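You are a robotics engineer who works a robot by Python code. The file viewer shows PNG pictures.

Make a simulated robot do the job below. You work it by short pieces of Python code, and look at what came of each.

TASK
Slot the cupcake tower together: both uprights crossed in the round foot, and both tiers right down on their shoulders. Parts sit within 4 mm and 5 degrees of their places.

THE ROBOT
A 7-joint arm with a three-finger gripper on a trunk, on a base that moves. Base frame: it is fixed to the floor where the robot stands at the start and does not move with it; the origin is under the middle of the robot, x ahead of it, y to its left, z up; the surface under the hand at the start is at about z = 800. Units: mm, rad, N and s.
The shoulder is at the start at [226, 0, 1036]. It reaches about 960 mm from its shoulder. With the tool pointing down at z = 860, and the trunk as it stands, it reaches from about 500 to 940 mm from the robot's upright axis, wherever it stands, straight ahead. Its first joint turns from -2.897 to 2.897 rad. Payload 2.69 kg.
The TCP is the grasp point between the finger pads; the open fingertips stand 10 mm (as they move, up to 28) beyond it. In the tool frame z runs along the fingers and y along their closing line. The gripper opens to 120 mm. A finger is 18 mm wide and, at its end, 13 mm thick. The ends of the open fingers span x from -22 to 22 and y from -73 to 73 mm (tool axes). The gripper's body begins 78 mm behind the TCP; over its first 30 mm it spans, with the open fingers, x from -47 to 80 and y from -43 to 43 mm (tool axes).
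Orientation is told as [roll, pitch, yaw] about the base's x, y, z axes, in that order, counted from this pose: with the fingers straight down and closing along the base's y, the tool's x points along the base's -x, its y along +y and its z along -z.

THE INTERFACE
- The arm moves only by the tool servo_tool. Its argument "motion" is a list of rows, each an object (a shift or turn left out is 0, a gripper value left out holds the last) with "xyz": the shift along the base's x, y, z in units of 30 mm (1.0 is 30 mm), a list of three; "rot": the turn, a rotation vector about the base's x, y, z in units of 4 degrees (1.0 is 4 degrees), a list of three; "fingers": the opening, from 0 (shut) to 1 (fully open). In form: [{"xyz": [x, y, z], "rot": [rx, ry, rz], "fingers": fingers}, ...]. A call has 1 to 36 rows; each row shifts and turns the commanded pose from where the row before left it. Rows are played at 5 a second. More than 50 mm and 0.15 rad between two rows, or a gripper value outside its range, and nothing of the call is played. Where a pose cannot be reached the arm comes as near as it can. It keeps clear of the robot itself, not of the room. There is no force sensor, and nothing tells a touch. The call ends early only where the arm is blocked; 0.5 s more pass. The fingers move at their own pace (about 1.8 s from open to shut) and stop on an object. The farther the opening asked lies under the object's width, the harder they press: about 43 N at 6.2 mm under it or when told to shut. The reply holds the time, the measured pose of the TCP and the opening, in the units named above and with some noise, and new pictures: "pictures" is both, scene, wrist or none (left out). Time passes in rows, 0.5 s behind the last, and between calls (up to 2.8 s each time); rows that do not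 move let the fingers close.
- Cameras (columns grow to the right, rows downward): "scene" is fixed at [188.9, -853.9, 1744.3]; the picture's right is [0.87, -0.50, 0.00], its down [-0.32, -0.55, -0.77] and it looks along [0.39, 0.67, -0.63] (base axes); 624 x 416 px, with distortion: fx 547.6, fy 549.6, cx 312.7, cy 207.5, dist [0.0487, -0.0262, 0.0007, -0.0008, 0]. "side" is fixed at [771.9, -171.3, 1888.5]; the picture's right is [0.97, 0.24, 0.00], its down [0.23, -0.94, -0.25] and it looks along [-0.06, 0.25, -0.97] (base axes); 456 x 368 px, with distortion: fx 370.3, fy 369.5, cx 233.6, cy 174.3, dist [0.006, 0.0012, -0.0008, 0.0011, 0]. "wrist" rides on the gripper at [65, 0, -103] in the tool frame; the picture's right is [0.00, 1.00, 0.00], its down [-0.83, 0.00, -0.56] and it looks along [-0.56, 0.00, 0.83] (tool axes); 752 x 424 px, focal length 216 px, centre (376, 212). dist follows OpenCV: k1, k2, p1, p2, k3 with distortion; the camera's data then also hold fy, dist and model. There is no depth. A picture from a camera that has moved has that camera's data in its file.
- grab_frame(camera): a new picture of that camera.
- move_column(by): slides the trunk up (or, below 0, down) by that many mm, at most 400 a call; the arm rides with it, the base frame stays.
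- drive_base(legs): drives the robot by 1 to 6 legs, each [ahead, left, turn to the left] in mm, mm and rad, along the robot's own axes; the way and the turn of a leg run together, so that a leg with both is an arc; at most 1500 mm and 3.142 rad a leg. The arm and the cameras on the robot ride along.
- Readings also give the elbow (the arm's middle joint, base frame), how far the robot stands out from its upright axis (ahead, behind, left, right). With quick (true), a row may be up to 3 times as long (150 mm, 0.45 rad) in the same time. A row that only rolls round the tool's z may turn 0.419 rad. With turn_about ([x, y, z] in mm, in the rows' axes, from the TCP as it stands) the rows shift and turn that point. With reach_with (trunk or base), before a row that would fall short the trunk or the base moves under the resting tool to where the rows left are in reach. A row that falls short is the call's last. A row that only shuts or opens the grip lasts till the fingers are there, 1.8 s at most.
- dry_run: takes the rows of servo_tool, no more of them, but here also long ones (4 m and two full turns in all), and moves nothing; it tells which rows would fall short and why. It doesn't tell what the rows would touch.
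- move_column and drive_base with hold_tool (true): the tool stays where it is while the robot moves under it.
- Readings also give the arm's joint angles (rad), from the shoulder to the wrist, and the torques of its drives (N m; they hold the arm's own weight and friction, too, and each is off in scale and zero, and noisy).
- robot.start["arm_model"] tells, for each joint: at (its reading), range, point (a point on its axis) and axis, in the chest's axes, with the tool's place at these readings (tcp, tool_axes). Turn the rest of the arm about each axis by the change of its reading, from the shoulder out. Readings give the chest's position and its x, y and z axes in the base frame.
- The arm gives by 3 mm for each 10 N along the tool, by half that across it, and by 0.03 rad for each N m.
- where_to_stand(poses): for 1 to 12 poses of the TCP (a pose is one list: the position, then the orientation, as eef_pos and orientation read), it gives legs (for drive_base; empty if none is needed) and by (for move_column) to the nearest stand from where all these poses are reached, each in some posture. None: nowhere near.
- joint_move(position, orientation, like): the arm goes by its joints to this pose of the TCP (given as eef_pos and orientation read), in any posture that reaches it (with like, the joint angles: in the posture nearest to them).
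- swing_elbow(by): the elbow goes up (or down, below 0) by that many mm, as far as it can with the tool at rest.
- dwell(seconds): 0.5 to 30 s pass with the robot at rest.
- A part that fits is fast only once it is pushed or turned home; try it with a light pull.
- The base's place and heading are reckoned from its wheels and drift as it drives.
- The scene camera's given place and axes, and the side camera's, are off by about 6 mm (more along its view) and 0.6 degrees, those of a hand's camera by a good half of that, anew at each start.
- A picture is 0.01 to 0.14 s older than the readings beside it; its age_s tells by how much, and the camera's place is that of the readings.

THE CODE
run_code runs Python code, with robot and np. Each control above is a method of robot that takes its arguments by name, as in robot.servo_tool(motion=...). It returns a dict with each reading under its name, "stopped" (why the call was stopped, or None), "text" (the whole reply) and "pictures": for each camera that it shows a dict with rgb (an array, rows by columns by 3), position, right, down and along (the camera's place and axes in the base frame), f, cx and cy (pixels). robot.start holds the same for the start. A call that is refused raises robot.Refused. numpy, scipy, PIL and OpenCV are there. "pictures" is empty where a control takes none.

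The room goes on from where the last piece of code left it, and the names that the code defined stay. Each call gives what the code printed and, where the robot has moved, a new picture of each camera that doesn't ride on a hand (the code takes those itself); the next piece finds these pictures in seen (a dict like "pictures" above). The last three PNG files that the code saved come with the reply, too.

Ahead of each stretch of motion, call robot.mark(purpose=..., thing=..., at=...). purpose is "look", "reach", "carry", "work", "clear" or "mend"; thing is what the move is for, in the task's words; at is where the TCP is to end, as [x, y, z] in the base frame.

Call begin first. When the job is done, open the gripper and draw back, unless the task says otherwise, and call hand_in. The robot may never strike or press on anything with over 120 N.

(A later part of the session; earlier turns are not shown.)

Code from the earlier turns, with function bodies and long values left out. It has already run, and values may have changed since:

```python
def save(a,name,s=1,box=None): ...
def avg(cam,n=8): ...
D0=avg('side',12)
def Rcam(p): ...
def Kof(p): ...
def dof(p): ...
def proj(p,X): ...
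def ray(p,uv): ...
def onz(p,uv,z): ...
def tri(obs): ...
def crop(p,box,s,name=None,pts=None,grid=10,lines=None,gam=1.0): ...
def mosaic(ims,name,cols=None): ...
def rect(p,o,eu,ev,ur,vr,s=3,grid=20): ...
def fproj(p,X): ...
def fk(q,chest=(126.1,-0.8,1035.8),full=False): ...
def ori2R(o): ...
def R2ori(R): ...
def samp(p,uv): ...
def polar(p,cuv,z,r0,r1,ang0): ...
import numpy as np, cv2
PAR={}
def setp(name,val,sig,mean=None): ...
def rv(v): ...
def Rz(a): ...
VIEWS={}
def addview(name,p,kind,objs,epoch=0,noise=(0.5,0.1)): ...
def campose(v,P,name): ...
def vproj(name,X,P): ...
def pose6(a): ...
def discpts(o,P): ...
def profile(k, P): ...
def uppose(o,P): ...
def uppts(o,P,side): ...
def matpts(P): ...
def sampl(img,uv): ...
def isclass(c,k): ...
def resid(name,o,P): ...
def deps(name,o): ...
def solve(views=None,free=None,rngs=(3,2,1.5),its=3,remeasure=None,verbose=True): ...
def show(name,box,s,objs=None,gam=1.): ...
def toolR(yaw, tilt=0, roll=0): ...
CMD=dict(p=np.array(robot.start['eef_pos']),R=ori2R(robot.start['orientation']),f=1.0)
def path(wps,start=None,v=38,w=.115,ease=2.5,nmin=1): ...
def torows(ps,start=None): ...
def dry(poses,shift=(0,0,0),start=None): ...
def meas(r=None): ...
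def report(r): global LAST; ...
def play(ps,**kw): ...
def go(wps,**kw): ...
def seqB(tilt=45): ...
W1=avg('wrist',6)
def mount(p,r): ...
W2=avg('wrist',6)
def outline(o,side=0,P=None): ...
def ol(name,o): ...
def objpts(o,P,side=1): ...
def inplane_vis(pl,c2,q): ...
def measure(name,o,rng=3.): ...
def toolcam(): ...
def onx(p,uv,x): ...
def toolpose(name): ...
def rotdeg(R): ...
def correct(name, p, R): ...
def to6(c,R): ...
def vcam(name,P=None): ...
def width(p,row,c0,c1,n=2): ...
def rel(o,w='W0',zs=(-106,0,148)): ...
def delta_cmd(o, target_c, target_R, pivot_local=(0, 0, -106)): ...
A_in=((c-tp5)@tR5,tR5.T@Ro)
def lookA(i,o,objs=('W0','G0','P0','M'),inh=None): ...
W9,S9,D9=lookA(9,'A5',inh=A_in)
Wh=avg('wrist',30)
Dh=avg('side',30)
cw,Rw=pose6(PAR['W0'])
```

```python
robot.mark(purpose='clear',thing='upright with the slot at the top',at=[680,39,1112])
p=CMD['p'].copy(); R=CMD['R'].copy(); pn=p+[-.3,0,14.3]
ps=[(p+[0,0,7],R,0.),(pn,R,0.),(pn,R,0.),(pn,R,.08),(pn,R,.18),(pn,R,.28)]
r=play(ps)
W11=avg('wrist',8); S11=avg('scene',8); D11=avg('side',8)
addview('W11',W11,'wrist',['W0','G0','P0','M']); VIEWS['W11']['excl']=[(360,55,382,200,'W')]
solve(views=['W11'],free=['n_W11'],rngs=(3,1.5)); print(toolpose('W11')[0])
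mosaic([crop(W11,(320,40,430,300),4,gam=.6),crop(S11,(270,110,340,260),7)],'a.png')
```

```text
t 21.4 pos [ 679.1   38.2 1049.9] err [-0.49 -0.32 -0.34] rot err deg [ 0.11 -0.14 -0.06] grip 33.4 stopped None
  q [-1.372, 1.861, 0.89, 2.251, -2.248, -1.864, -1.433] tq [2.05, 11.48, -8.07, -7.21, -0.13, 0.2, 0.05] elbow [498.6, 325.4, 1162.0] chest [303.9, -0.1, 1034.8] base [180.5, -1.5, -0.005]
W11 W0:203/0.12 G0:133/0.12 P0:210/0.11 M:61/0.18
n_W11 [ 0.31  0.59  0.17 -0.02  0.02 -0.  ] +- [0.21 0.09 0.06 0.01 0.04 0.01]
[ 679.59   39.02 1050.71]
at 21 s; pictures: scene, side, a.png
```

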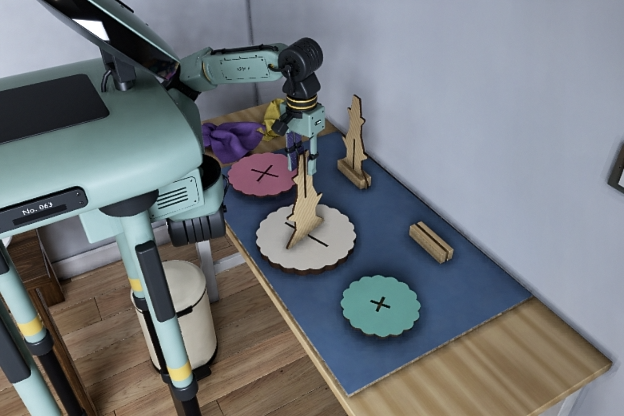

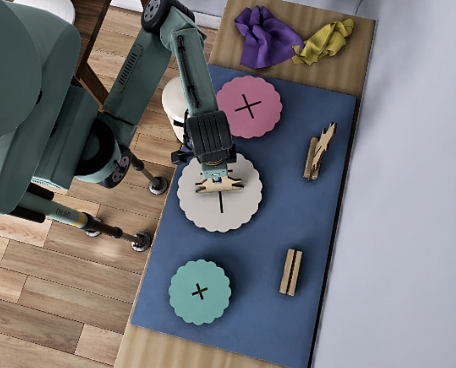

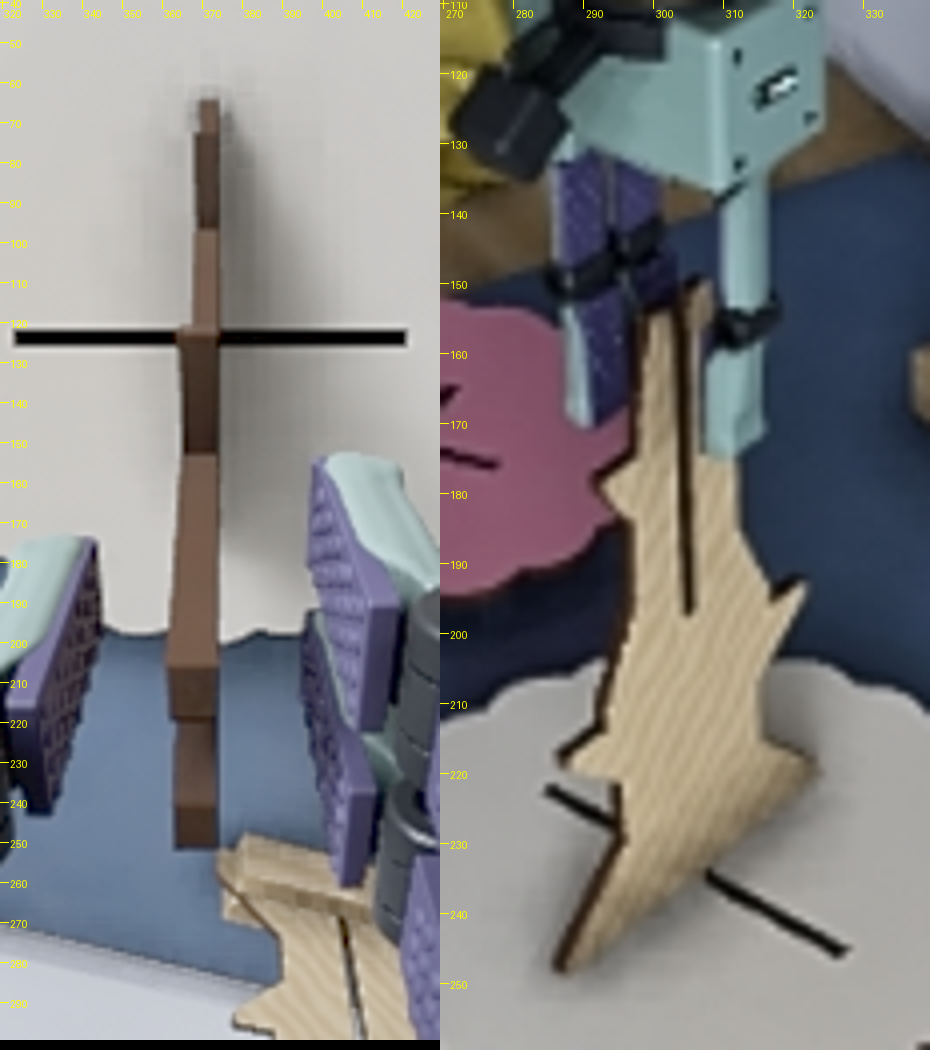

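```python
setp('A7',[680,39.4,923.3,19.85,0,0],[3,3,3,1,1,1])
VIEWS['W11']['objs'].append('A7'); VIEWS['W11']['edgeon']={'A7'}
addview('S11',S11,'scene',['A7']); VIEWS['S11']['zmin']={'A7':-85}; VIEWS['S11']['excl']=[(280,100,297,172),(304,100,318,176)]
solve(views=['W11','S11'],free=['A7'],rngs=(2,1.5)); rel('A7')
b=PAR['B0']; print(b)
pre=np.array([b[0],b[1]+43+42,b[2]+12+42]); gB=np.array([b[0],b[1]+43,b[2]+12])
p0=CMD['p'].copy()
wps=[(p0+[0,0,58],CMD['R'],.28),((770,190,1125),toolR(-30,10),.3),((900,295,1040),toolR(-80,36),.32),(pre,toolR(-90.2,45),.32)]
ps=path(wps,v=36,w=.12); print(len(ps))
print(robot.dry_run(motion=torows(ps))['text'])
dry([(x[0],x[1]) for x in wps]+[(gB,toolR(-90,45)),(gB+[0,0,50],toolR(-90,45)),((830,170,1170),toolR(-82,45)),((665.4,79.8,1215),toolR(-70,45)),((665.4,79.8,1100),toolR(-70,45)),((665.4,79.8,930),toolR(-70,45)),((645,135,990),toolR(-70,45))]);
```

```text
W11 W0:203/0.11 G0:133/0.12 P0:210/0.11 M:61/0.18 A7:72/0.19
S11 A7:176/0.16
A7 [678.84  38.73 924.02  19.56   0.19  -0.14] +- [0.28 0.18 0.41 0.14 0.08 0.19]
A7 z -106 [[-68.96, 0.35, -11.27], [-0.96, 0.01, -11.04], [67.04, -0.33, -10.81]]
A7 z 0 [[-1.32, -0.22, 94.96]]
A7 z 148 [[-1.82, -0.55, 242.96]]
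[929.44 199.27 917.33  89.84  -0.04   0.2 ]
22
every row is in reach
every row is in reach
at 21 s; pictures: scene, side
```

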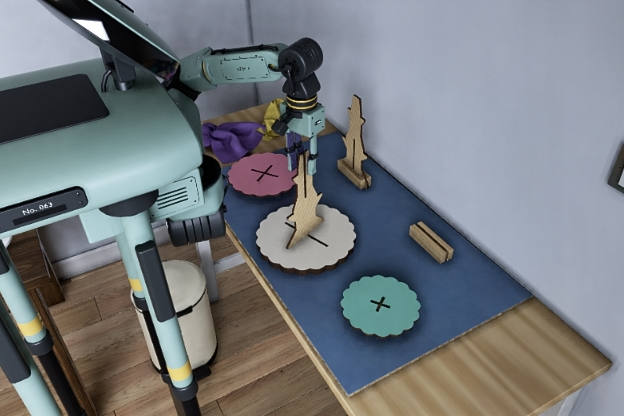

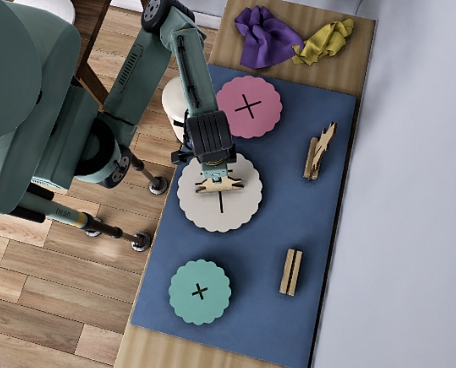

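```python
wps[0]=(p0+[0,0,68],CMD['R'],.3); wps[1]=((770,190,1128),toolR(-30,10),.3)
ps=path(wps,v=36,w=.12); print([x[0].round().tolist() for x in ps[:7]])
print(robot.dry_run(motion=torows(ps))['text'])
robot.mark(purpose='reach',thing='upright with the slot at the bottom',at=[float(x) for x in gB])
r=play(ps)
W12=avg('wrist',8); S12=avg('scene',8); D12=avg('side',8)
save(W12['rgb'],'w.png',2)
```

```text
[[680.0, 39.0, 1057.0], [680.0, 39.0, 1078.0], [680.0, 39.0, 1112.0], [681.0, 42.0, 1120.0], [688.0, 55.0, 1123.0], [698.0, 74.0, 1125.0], [711.0, 98.0, 1126.0]]
every row is in reach
t 26.4 pos [928.6 284.9 970.9] err [-0.84  0.63 -0.43] rot err deg [0.02 0.2  0.1 ] grip 37.5 stopped None
  q [-1.038, 1.585, 1.187, 0.7, -2.094, -2.014, 1.648] tq [1.55, 24.83, -7.98, -0.07, -1.0, 0.11, 0.07] elbow [614.0, 293.1, 1056.3] chest [302.7, -1.5, 1039.3] base [180.5, -1.5, -0.005]
at 26 s; pictures: scene, side, w.png
```

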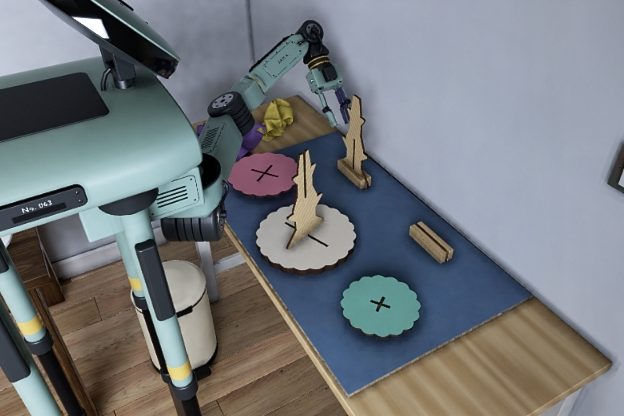

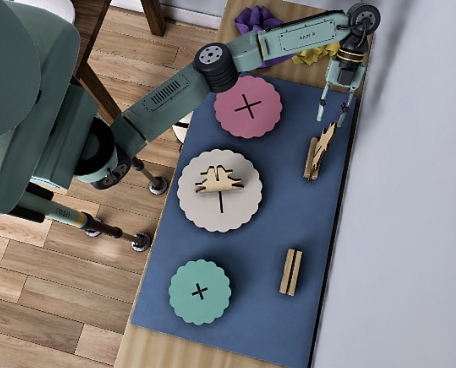

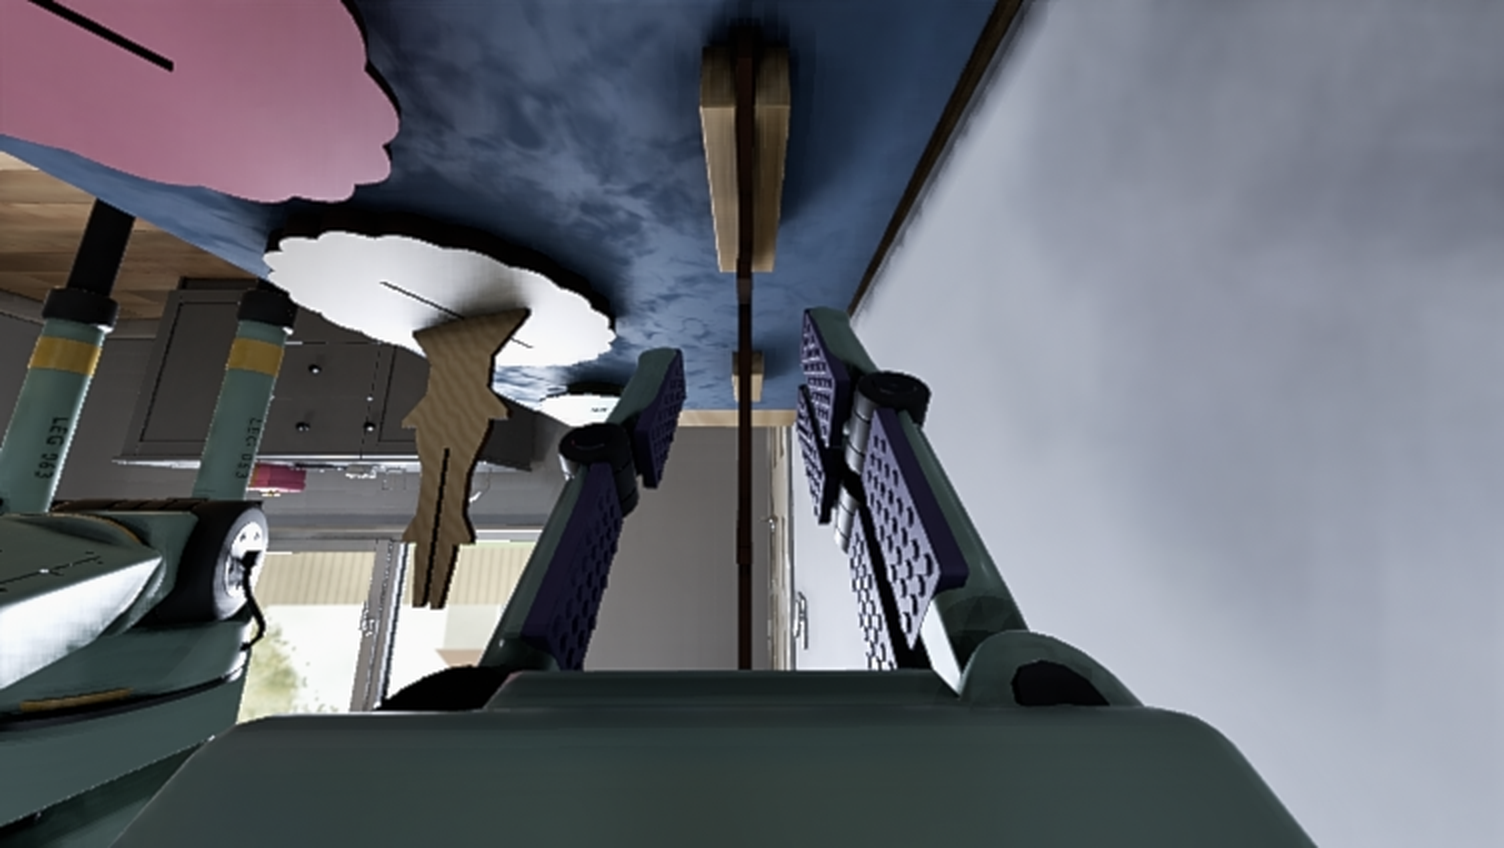

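```python
addview('W12',W12,'wrist',['W0','P0','B0']); VIEWS['W12']['edgeon']={'B0'}; VIEWS['W12']['zmin']={'B0':-75}
addview('S12',S12,'scene',['A7']); VIEWS['S12']['zmin']={'A7':-85}
addview('D12',D12,'side',['A7']); VIEWS['D12']['zmin']={'A7':-85}
solve(views=['W12'],free=['n_W12'],rngs=(3,2,1.5))
solve(views=['W11','S11','S12','D12'],free=['A7'],rngs=(2,1.5)); rel('A7')
tp,tR=toolpose('W12'); print(tp,tp-CMD['p'],rotdeg(tR@CMD['R'].T))
mosaic([show('W12',(0,0,420,340),3,gam=.6)],'a.png')
mosaic([crop(W12,(345,0,400,170),7,gam=.5),crop(W12,(345,0,400,170),7,gam=.5,lines=ol('W12','B0')),crop(W12,(345,170,400,340),7,gam=.5,lines=ol('W12','B0')),crop(W12,(190,145,275,310),7,gam=.7,lines=ol('W12','A7'))],'b.png')
```

```text
W12 W0:202/0.26 P0:71/0.18 B0:102/0.38
n_W12 [ 0.69 -1.41 -0.58  0.13 -0.   -0.03] +- [0.08 0.15 0.16 0.02 0.02 0.03]
W11 W0:203/0.11 G0:133/0.12 P0:210/0.11 M:61/0.18 A7:74/0.20
S11 A7:176/0.17
S12 A7:224/0.16
D12 A7:159/0.38
A7 [678.93  38.78 923.99  19.59   0.18  -0.09] +- [0.18 0.15 0.3  0.13 0.06 0.12]
A7 z -106 [[-68.96, 0.37, -11.23], [-0.96, 0.05, -11.06], [67.04, -0.27, -10.9]]
A7 z 0 [[-1.22, -0.2, 94.94]]
A7 z 148 [[-1.57, -0.56, 242.93]]
[929.07 283.36 972.04] [-0.38 -0.91  0.71] [0.14 0.26 0.04]
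at 26 s; pictures: a.png, b.png
```

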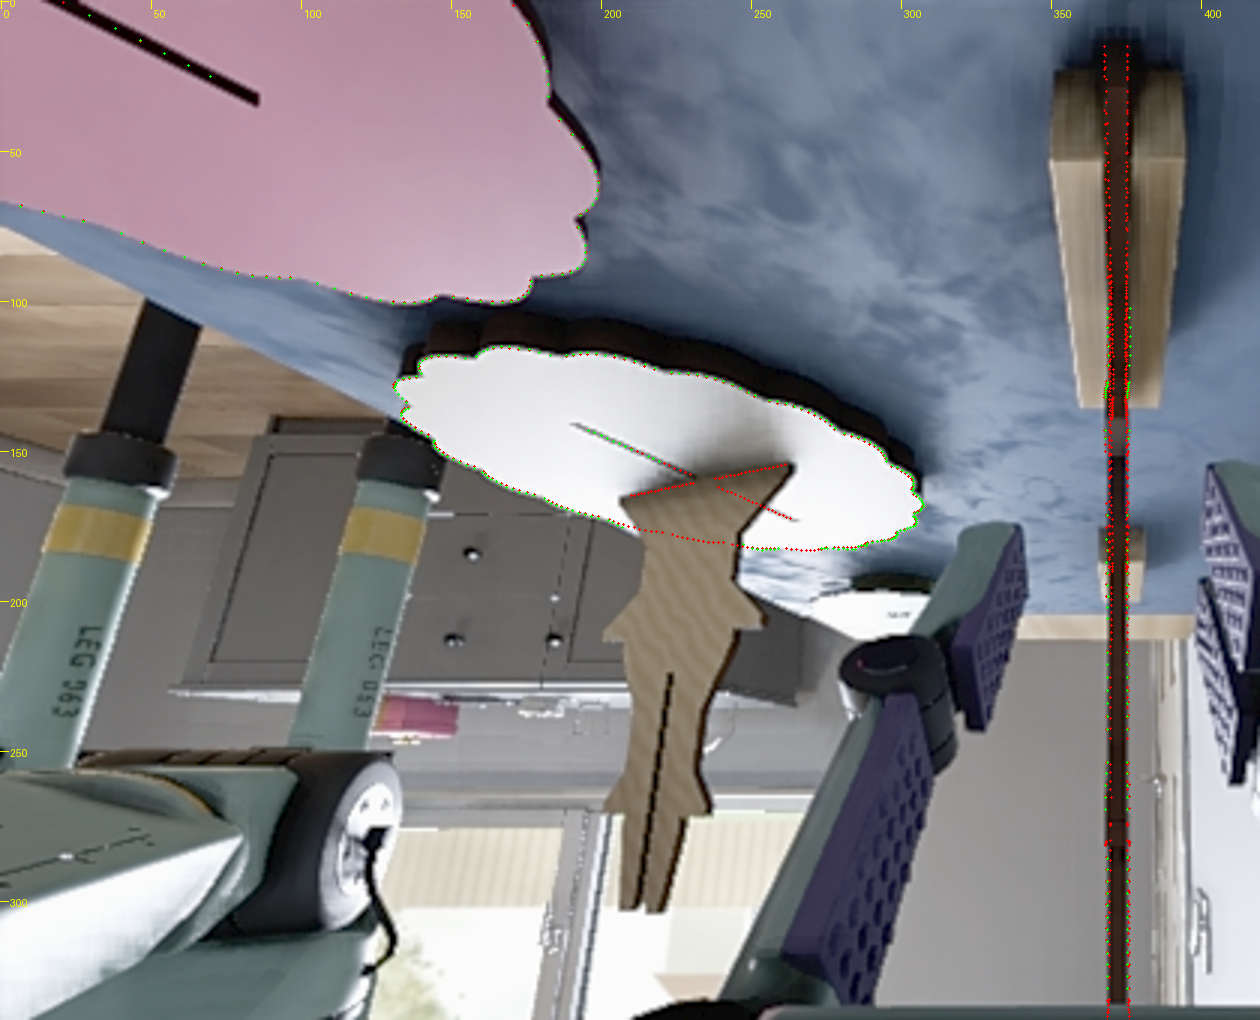

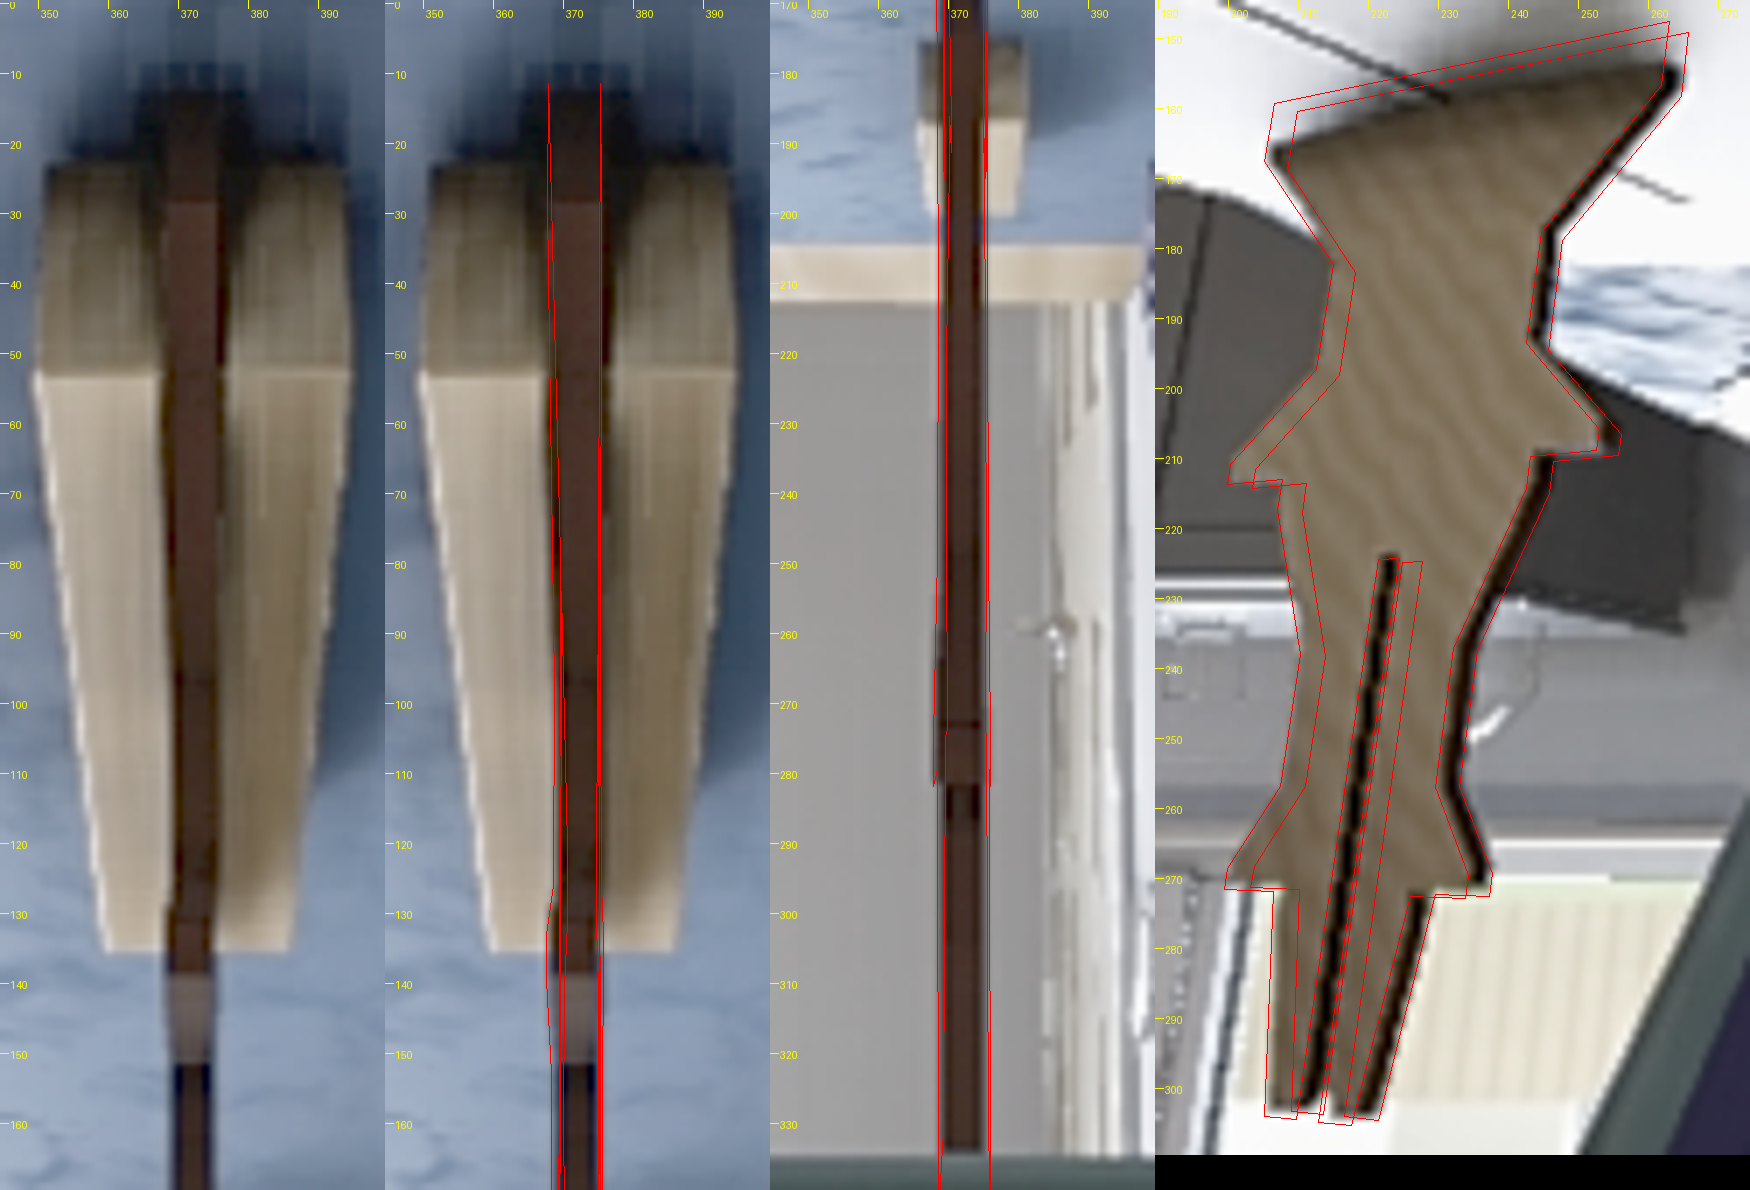

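```python
p,R=correct('W12',gB,toolR(-90.1,45)); print(p-gB,rotdeg(R@CMD['R'].T))
r=go([(p,R,.17)],v=22,ease=2)
W13=avg('wrist',8); S13=avg('scene',8); D13=avg('side',8)
addview('W13',W13,'wrist',['W0','P0','B0']); VIEWS['W13']['edgeon']={'B0'}; VIEWS['W13']['zmin']={'B0':-75}; VIEWS['W13']['excl']=[(330,150,420,340,'B')]
solve(views=['W13'],free=['n_W13'],rngs=(3,2,1.5))
tp,tR=toolpose('W13'); print(tp,tp-CMD['p'],rotdeg(tR@CMD['R'].T))
cb,Rb=uppose('B0',PAR); print('B in hand',(cb-tp)@tR,tR.T@Rb)
mosaic([crop(W13,(320,0,430,340),4,gam=.5),crop(W13,(320,0,430,340),4,gam=.5,lines=ol('W13','B0')),crop(S13,(315,60,385,200),8)],'a.png')
```

```text
[ 0.38  0.91 -0.71] [-0.14 -0.26  0.06]
t 27.7 pos [929.3 242.8 929.9] err [-0.52 -0.38  1.27] rot err deg [ 0.34  0.06 -0.01] grip 20.2 stopped None
  q [-1.121, 1.494, 1.225, 0.972, -2.117, -1.873, 1.538] tq [2.06, 23.25, -11.08, 0.74, -1.14, 0.18, 0.12] elbow [590.2, 307.0, 1019.1] chest [303.1, -1.0, 1035.6] base [180.5, -1.5, -0.005]
W13 W0:196/0.24 P0:48/0.16 B0:28/0.49
n_W13 [-1.54 -2.12  1.08  0.02 -0.02  0.01] +- [0.07 0.12 0.12 0.03 0.03 0.02]
[929.09 242.02 930.52] [-0.73 -1.16  1.89] [ 0.43  0.06 -0.14]
B in hand [-21.1    0.52  39.45] [[ 0.71 -0.01 -0.7 ]
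 [-0.   -1.    0.01]
 [-0.7  -0.   -0.71]]
at 28 s; pictures: scene, side, a.png
```

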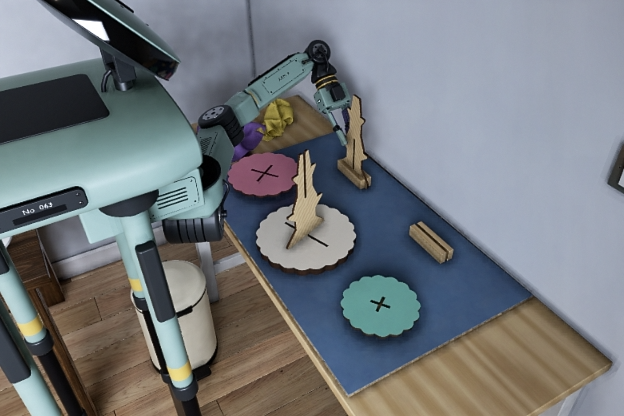

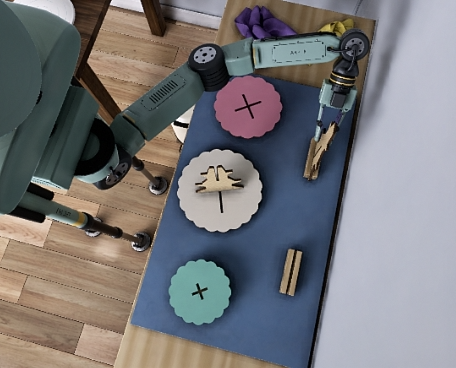

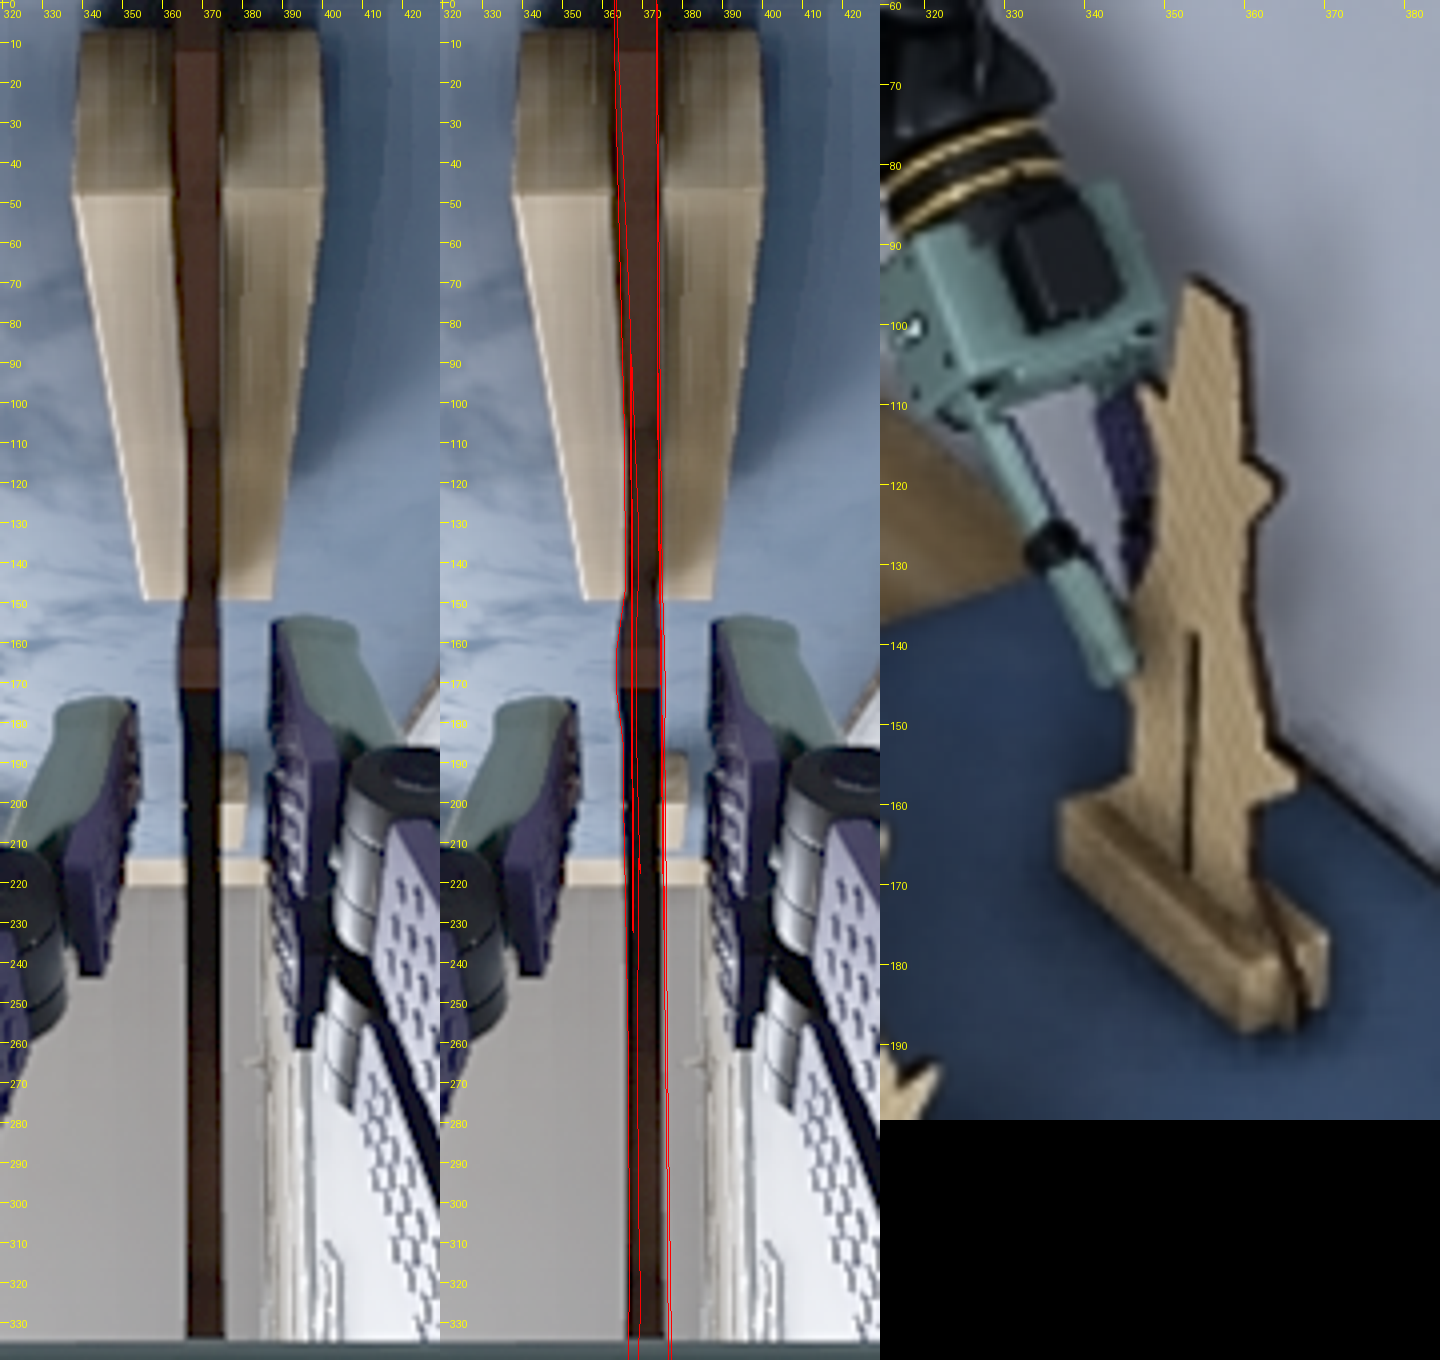

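```python
p=CMD['p'].copy(); R=CMD['R'].copy()
r=play([(p,R,.08),(p,R,0.),(p,R,0.),(p,R,0.)])
W14=avg('wrist',8); S14=avg('scene',8); D14=avg('side',8)
addview('W14',W14,'wrist',['W0','P0'])
solve(views=['W14'],free=['n_W14'],rngs=(3,2,1.5))
tp,tR=toolpose('W14'); print(tp,tp-CMD['p'],rotdeg(tR@CMD['R'].T))
B_in=((cb-tp)@tR,tR.T@Rb); print(B_in)
mosaic([crop(W14,(320,0,430,340),4,gam=.5),crop(W14,(320,0,430,340),4,gam=.5,lines=ol('W14','B0')),crop(S14,(315,60,385,200),8)],'a.png')
```

```text
t 29.7 pos [929.4 242.6 929.9] err [-0.42 -0.58  1.27] rot err deg [ 0.1  -0.34 -0.06] grip 5.9 stopped None
  q [-1.124, 1.491, 1.222, 0.976, -2.119, -1.869, 1.541] tq [1.89, 23.51, -9.77, 0.15, -1.27, 0.2, 0.01] elbow [586.9, 306.3, 1019.7] chest [303.1, -1.0, 1035.6] base [180.5, -1.5, -0.005]
W14 W0:199/0.25 P0:48/0.14
n_W14 [ 0.2  -1.98  1.33  0.03 -0.13 -0.08] +- [0.23 0.17 0.24 0.03 0.03 0.02]
[929.66 241.74 930.47] [-0.15 -1.44  1.85] [ 0.18 -0.38 -0.12]
(array([-20.77,  -0.17,  39.31]), array([[ 0.71, -0.01, -0.71],
       [-0.  , -1.  ,  0.01],
       [-0.71, -0.01, -0.71]]))
at 30 s; pictures: scene, side, a.png
```

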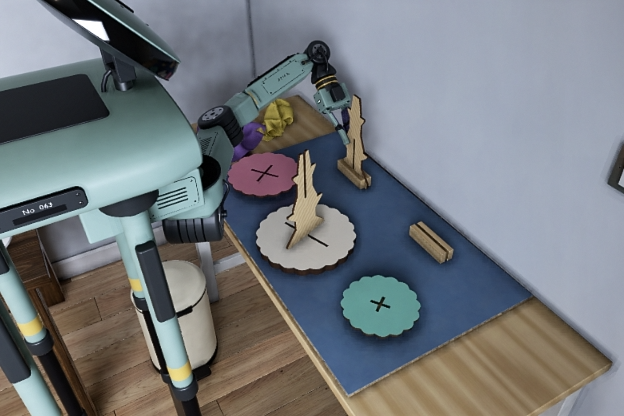

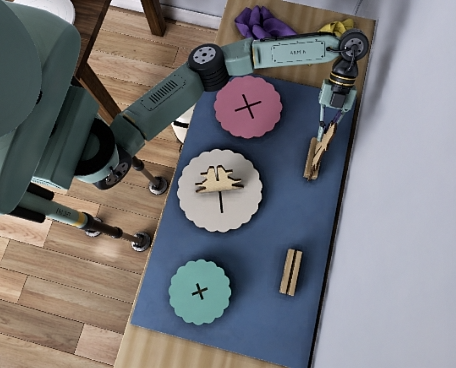

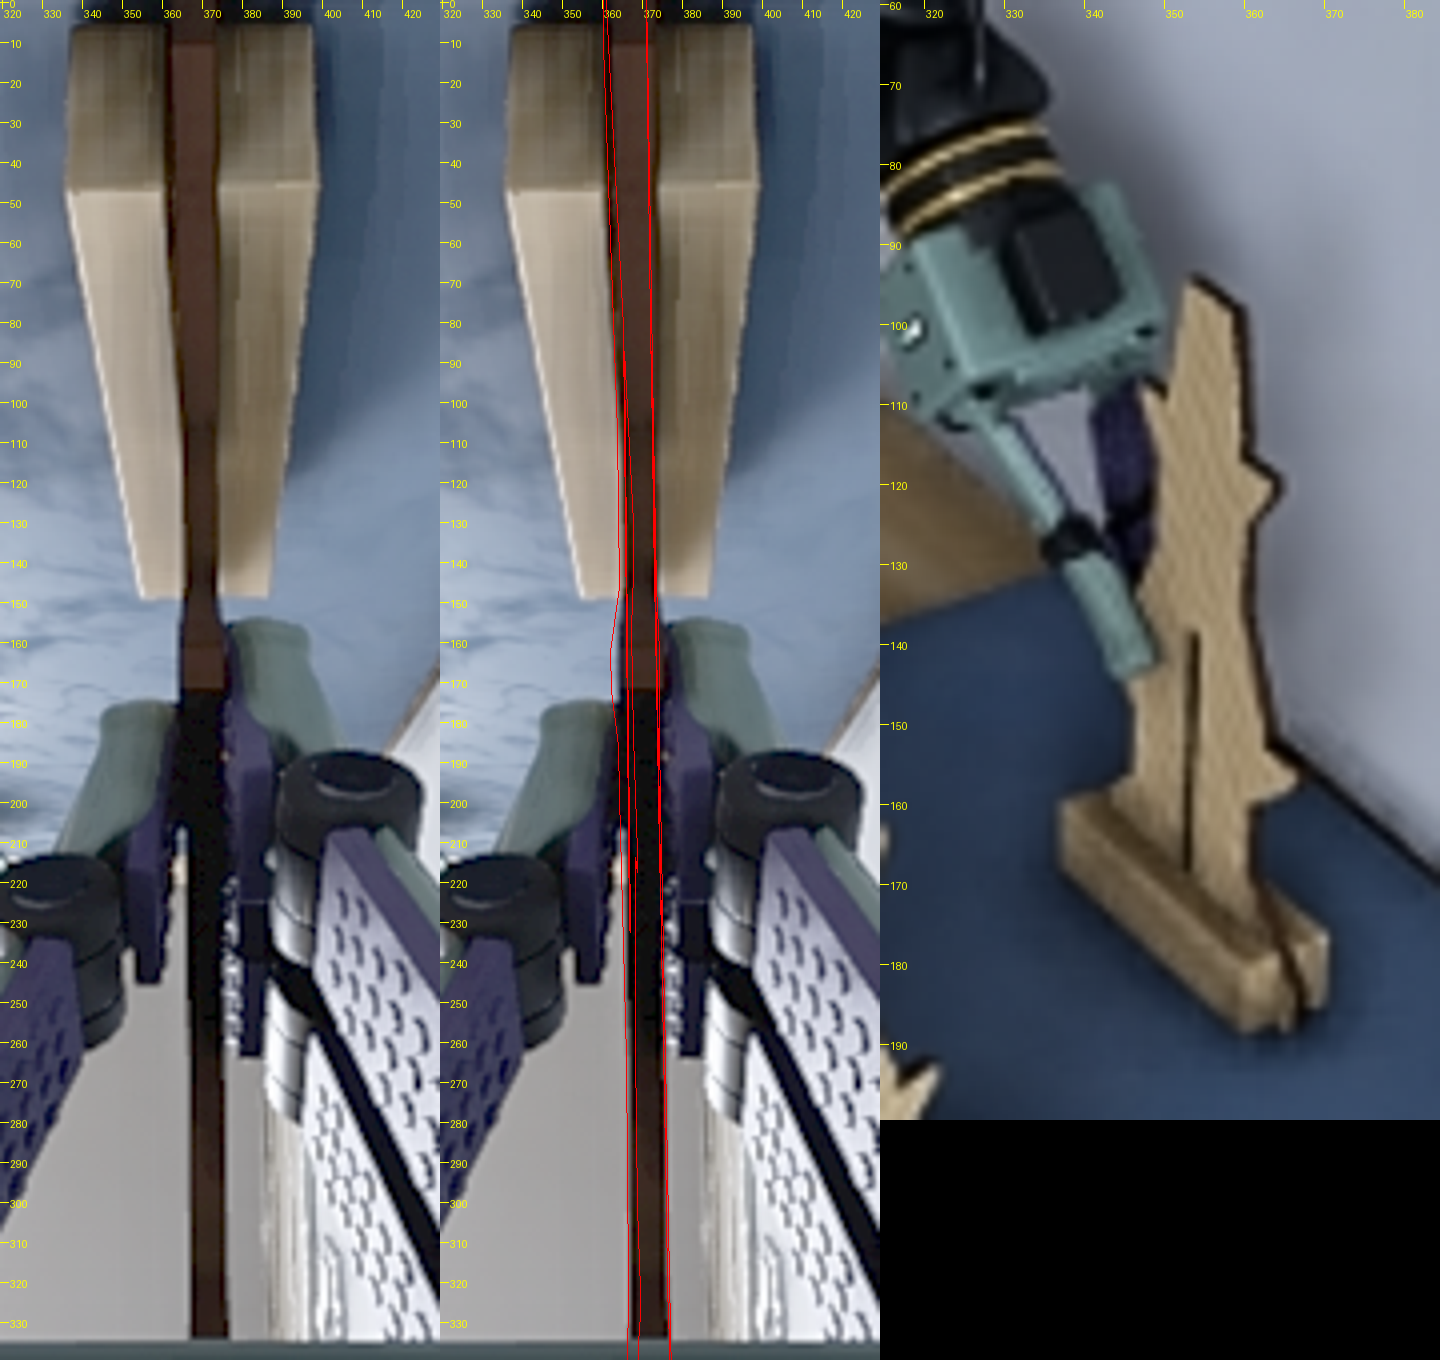

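```python
tp14,tR14=toolpose('W14')
def tool_for(inh,c,Ro):
    tR=Ro@inh[1].T; return np.array(c)-tR@inh[0],tR
cw,Rw=pose6(PAR['W0']); RB=Rw@Rz(np.pi/2)
# the plate is held in the tool's x-z plane: keep only the in-plane part of its pose in the hand
ang=np.arctan2(B_in[1][2,0],B_in[1][0,0]); ca_,sa_=np.cos(ang),np.sin(ang)
B_in=(B_in[0]*[1,0,1],np.array([[ca_,0,sa_],[0,-1,0],[sa_,0,-ca_]])); print(B_in)
pH,RH=tool_for(B_in,cw+Rw@[-.8,-.3,243+106+14],RB); print(pH,R2ori(RH))
p0=CMD['p'].copy(); R0=CMD['R'].copy()
ps=path([(p0+[0,0,48],R0),((880,210,1130),toolR(-85,45)),((775,145,1222),toolR(-77,45)),(pH,RH)],v=34,w=.1)
print(len(ps),robot.dry_run(motion=torows(ps))['text'])
robot.mark(purpose='carry',thing='upright with the slot at the bottom',at=[float(pH[0]),float(pH[1]),936])
r=play(ps)
W15=avg('wrist',8); S15=avg('scene',12); D15=avg('side',12)
save(W15['rgb'],'w.png',2)
mosaic([crop(S15,(250,0,370,260),5),crop(D15,(165,90,285,240),7)],'a.png')
```

```text
(array([-20.77,  -0.  ,  39.31]), array([[ 0.71,  0.  , -0.71],
       [ 0.  , -1.  ,  0.  ],
       [-0.71,  0.  , -0.71]]))
[ 664.91   78.76 1205.22] [ 0.   -0.78 -1.22]
18 every row is in reach
t 33.7 pos [ 663.6   80.3 1204.5] err [-1.31  1.54 -0.72] rot err deg [ 0.13 -0.03 -0.19] grip 5.9 stopped None
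  q [-1.752, 1.758, 0.691, 1.965, -2.67, -1.592, 0.522] tq [2.35, 12.84, -8.03, -7.07, -0.85, 1.05, 0.12] elbow [364.4, 345.1, 1129.4] chest [303.2, -0.9, 1035.9] base [180.5, -1.5, -0.005]
at 34 s; pictures: scene, side, w.png, a.png
```

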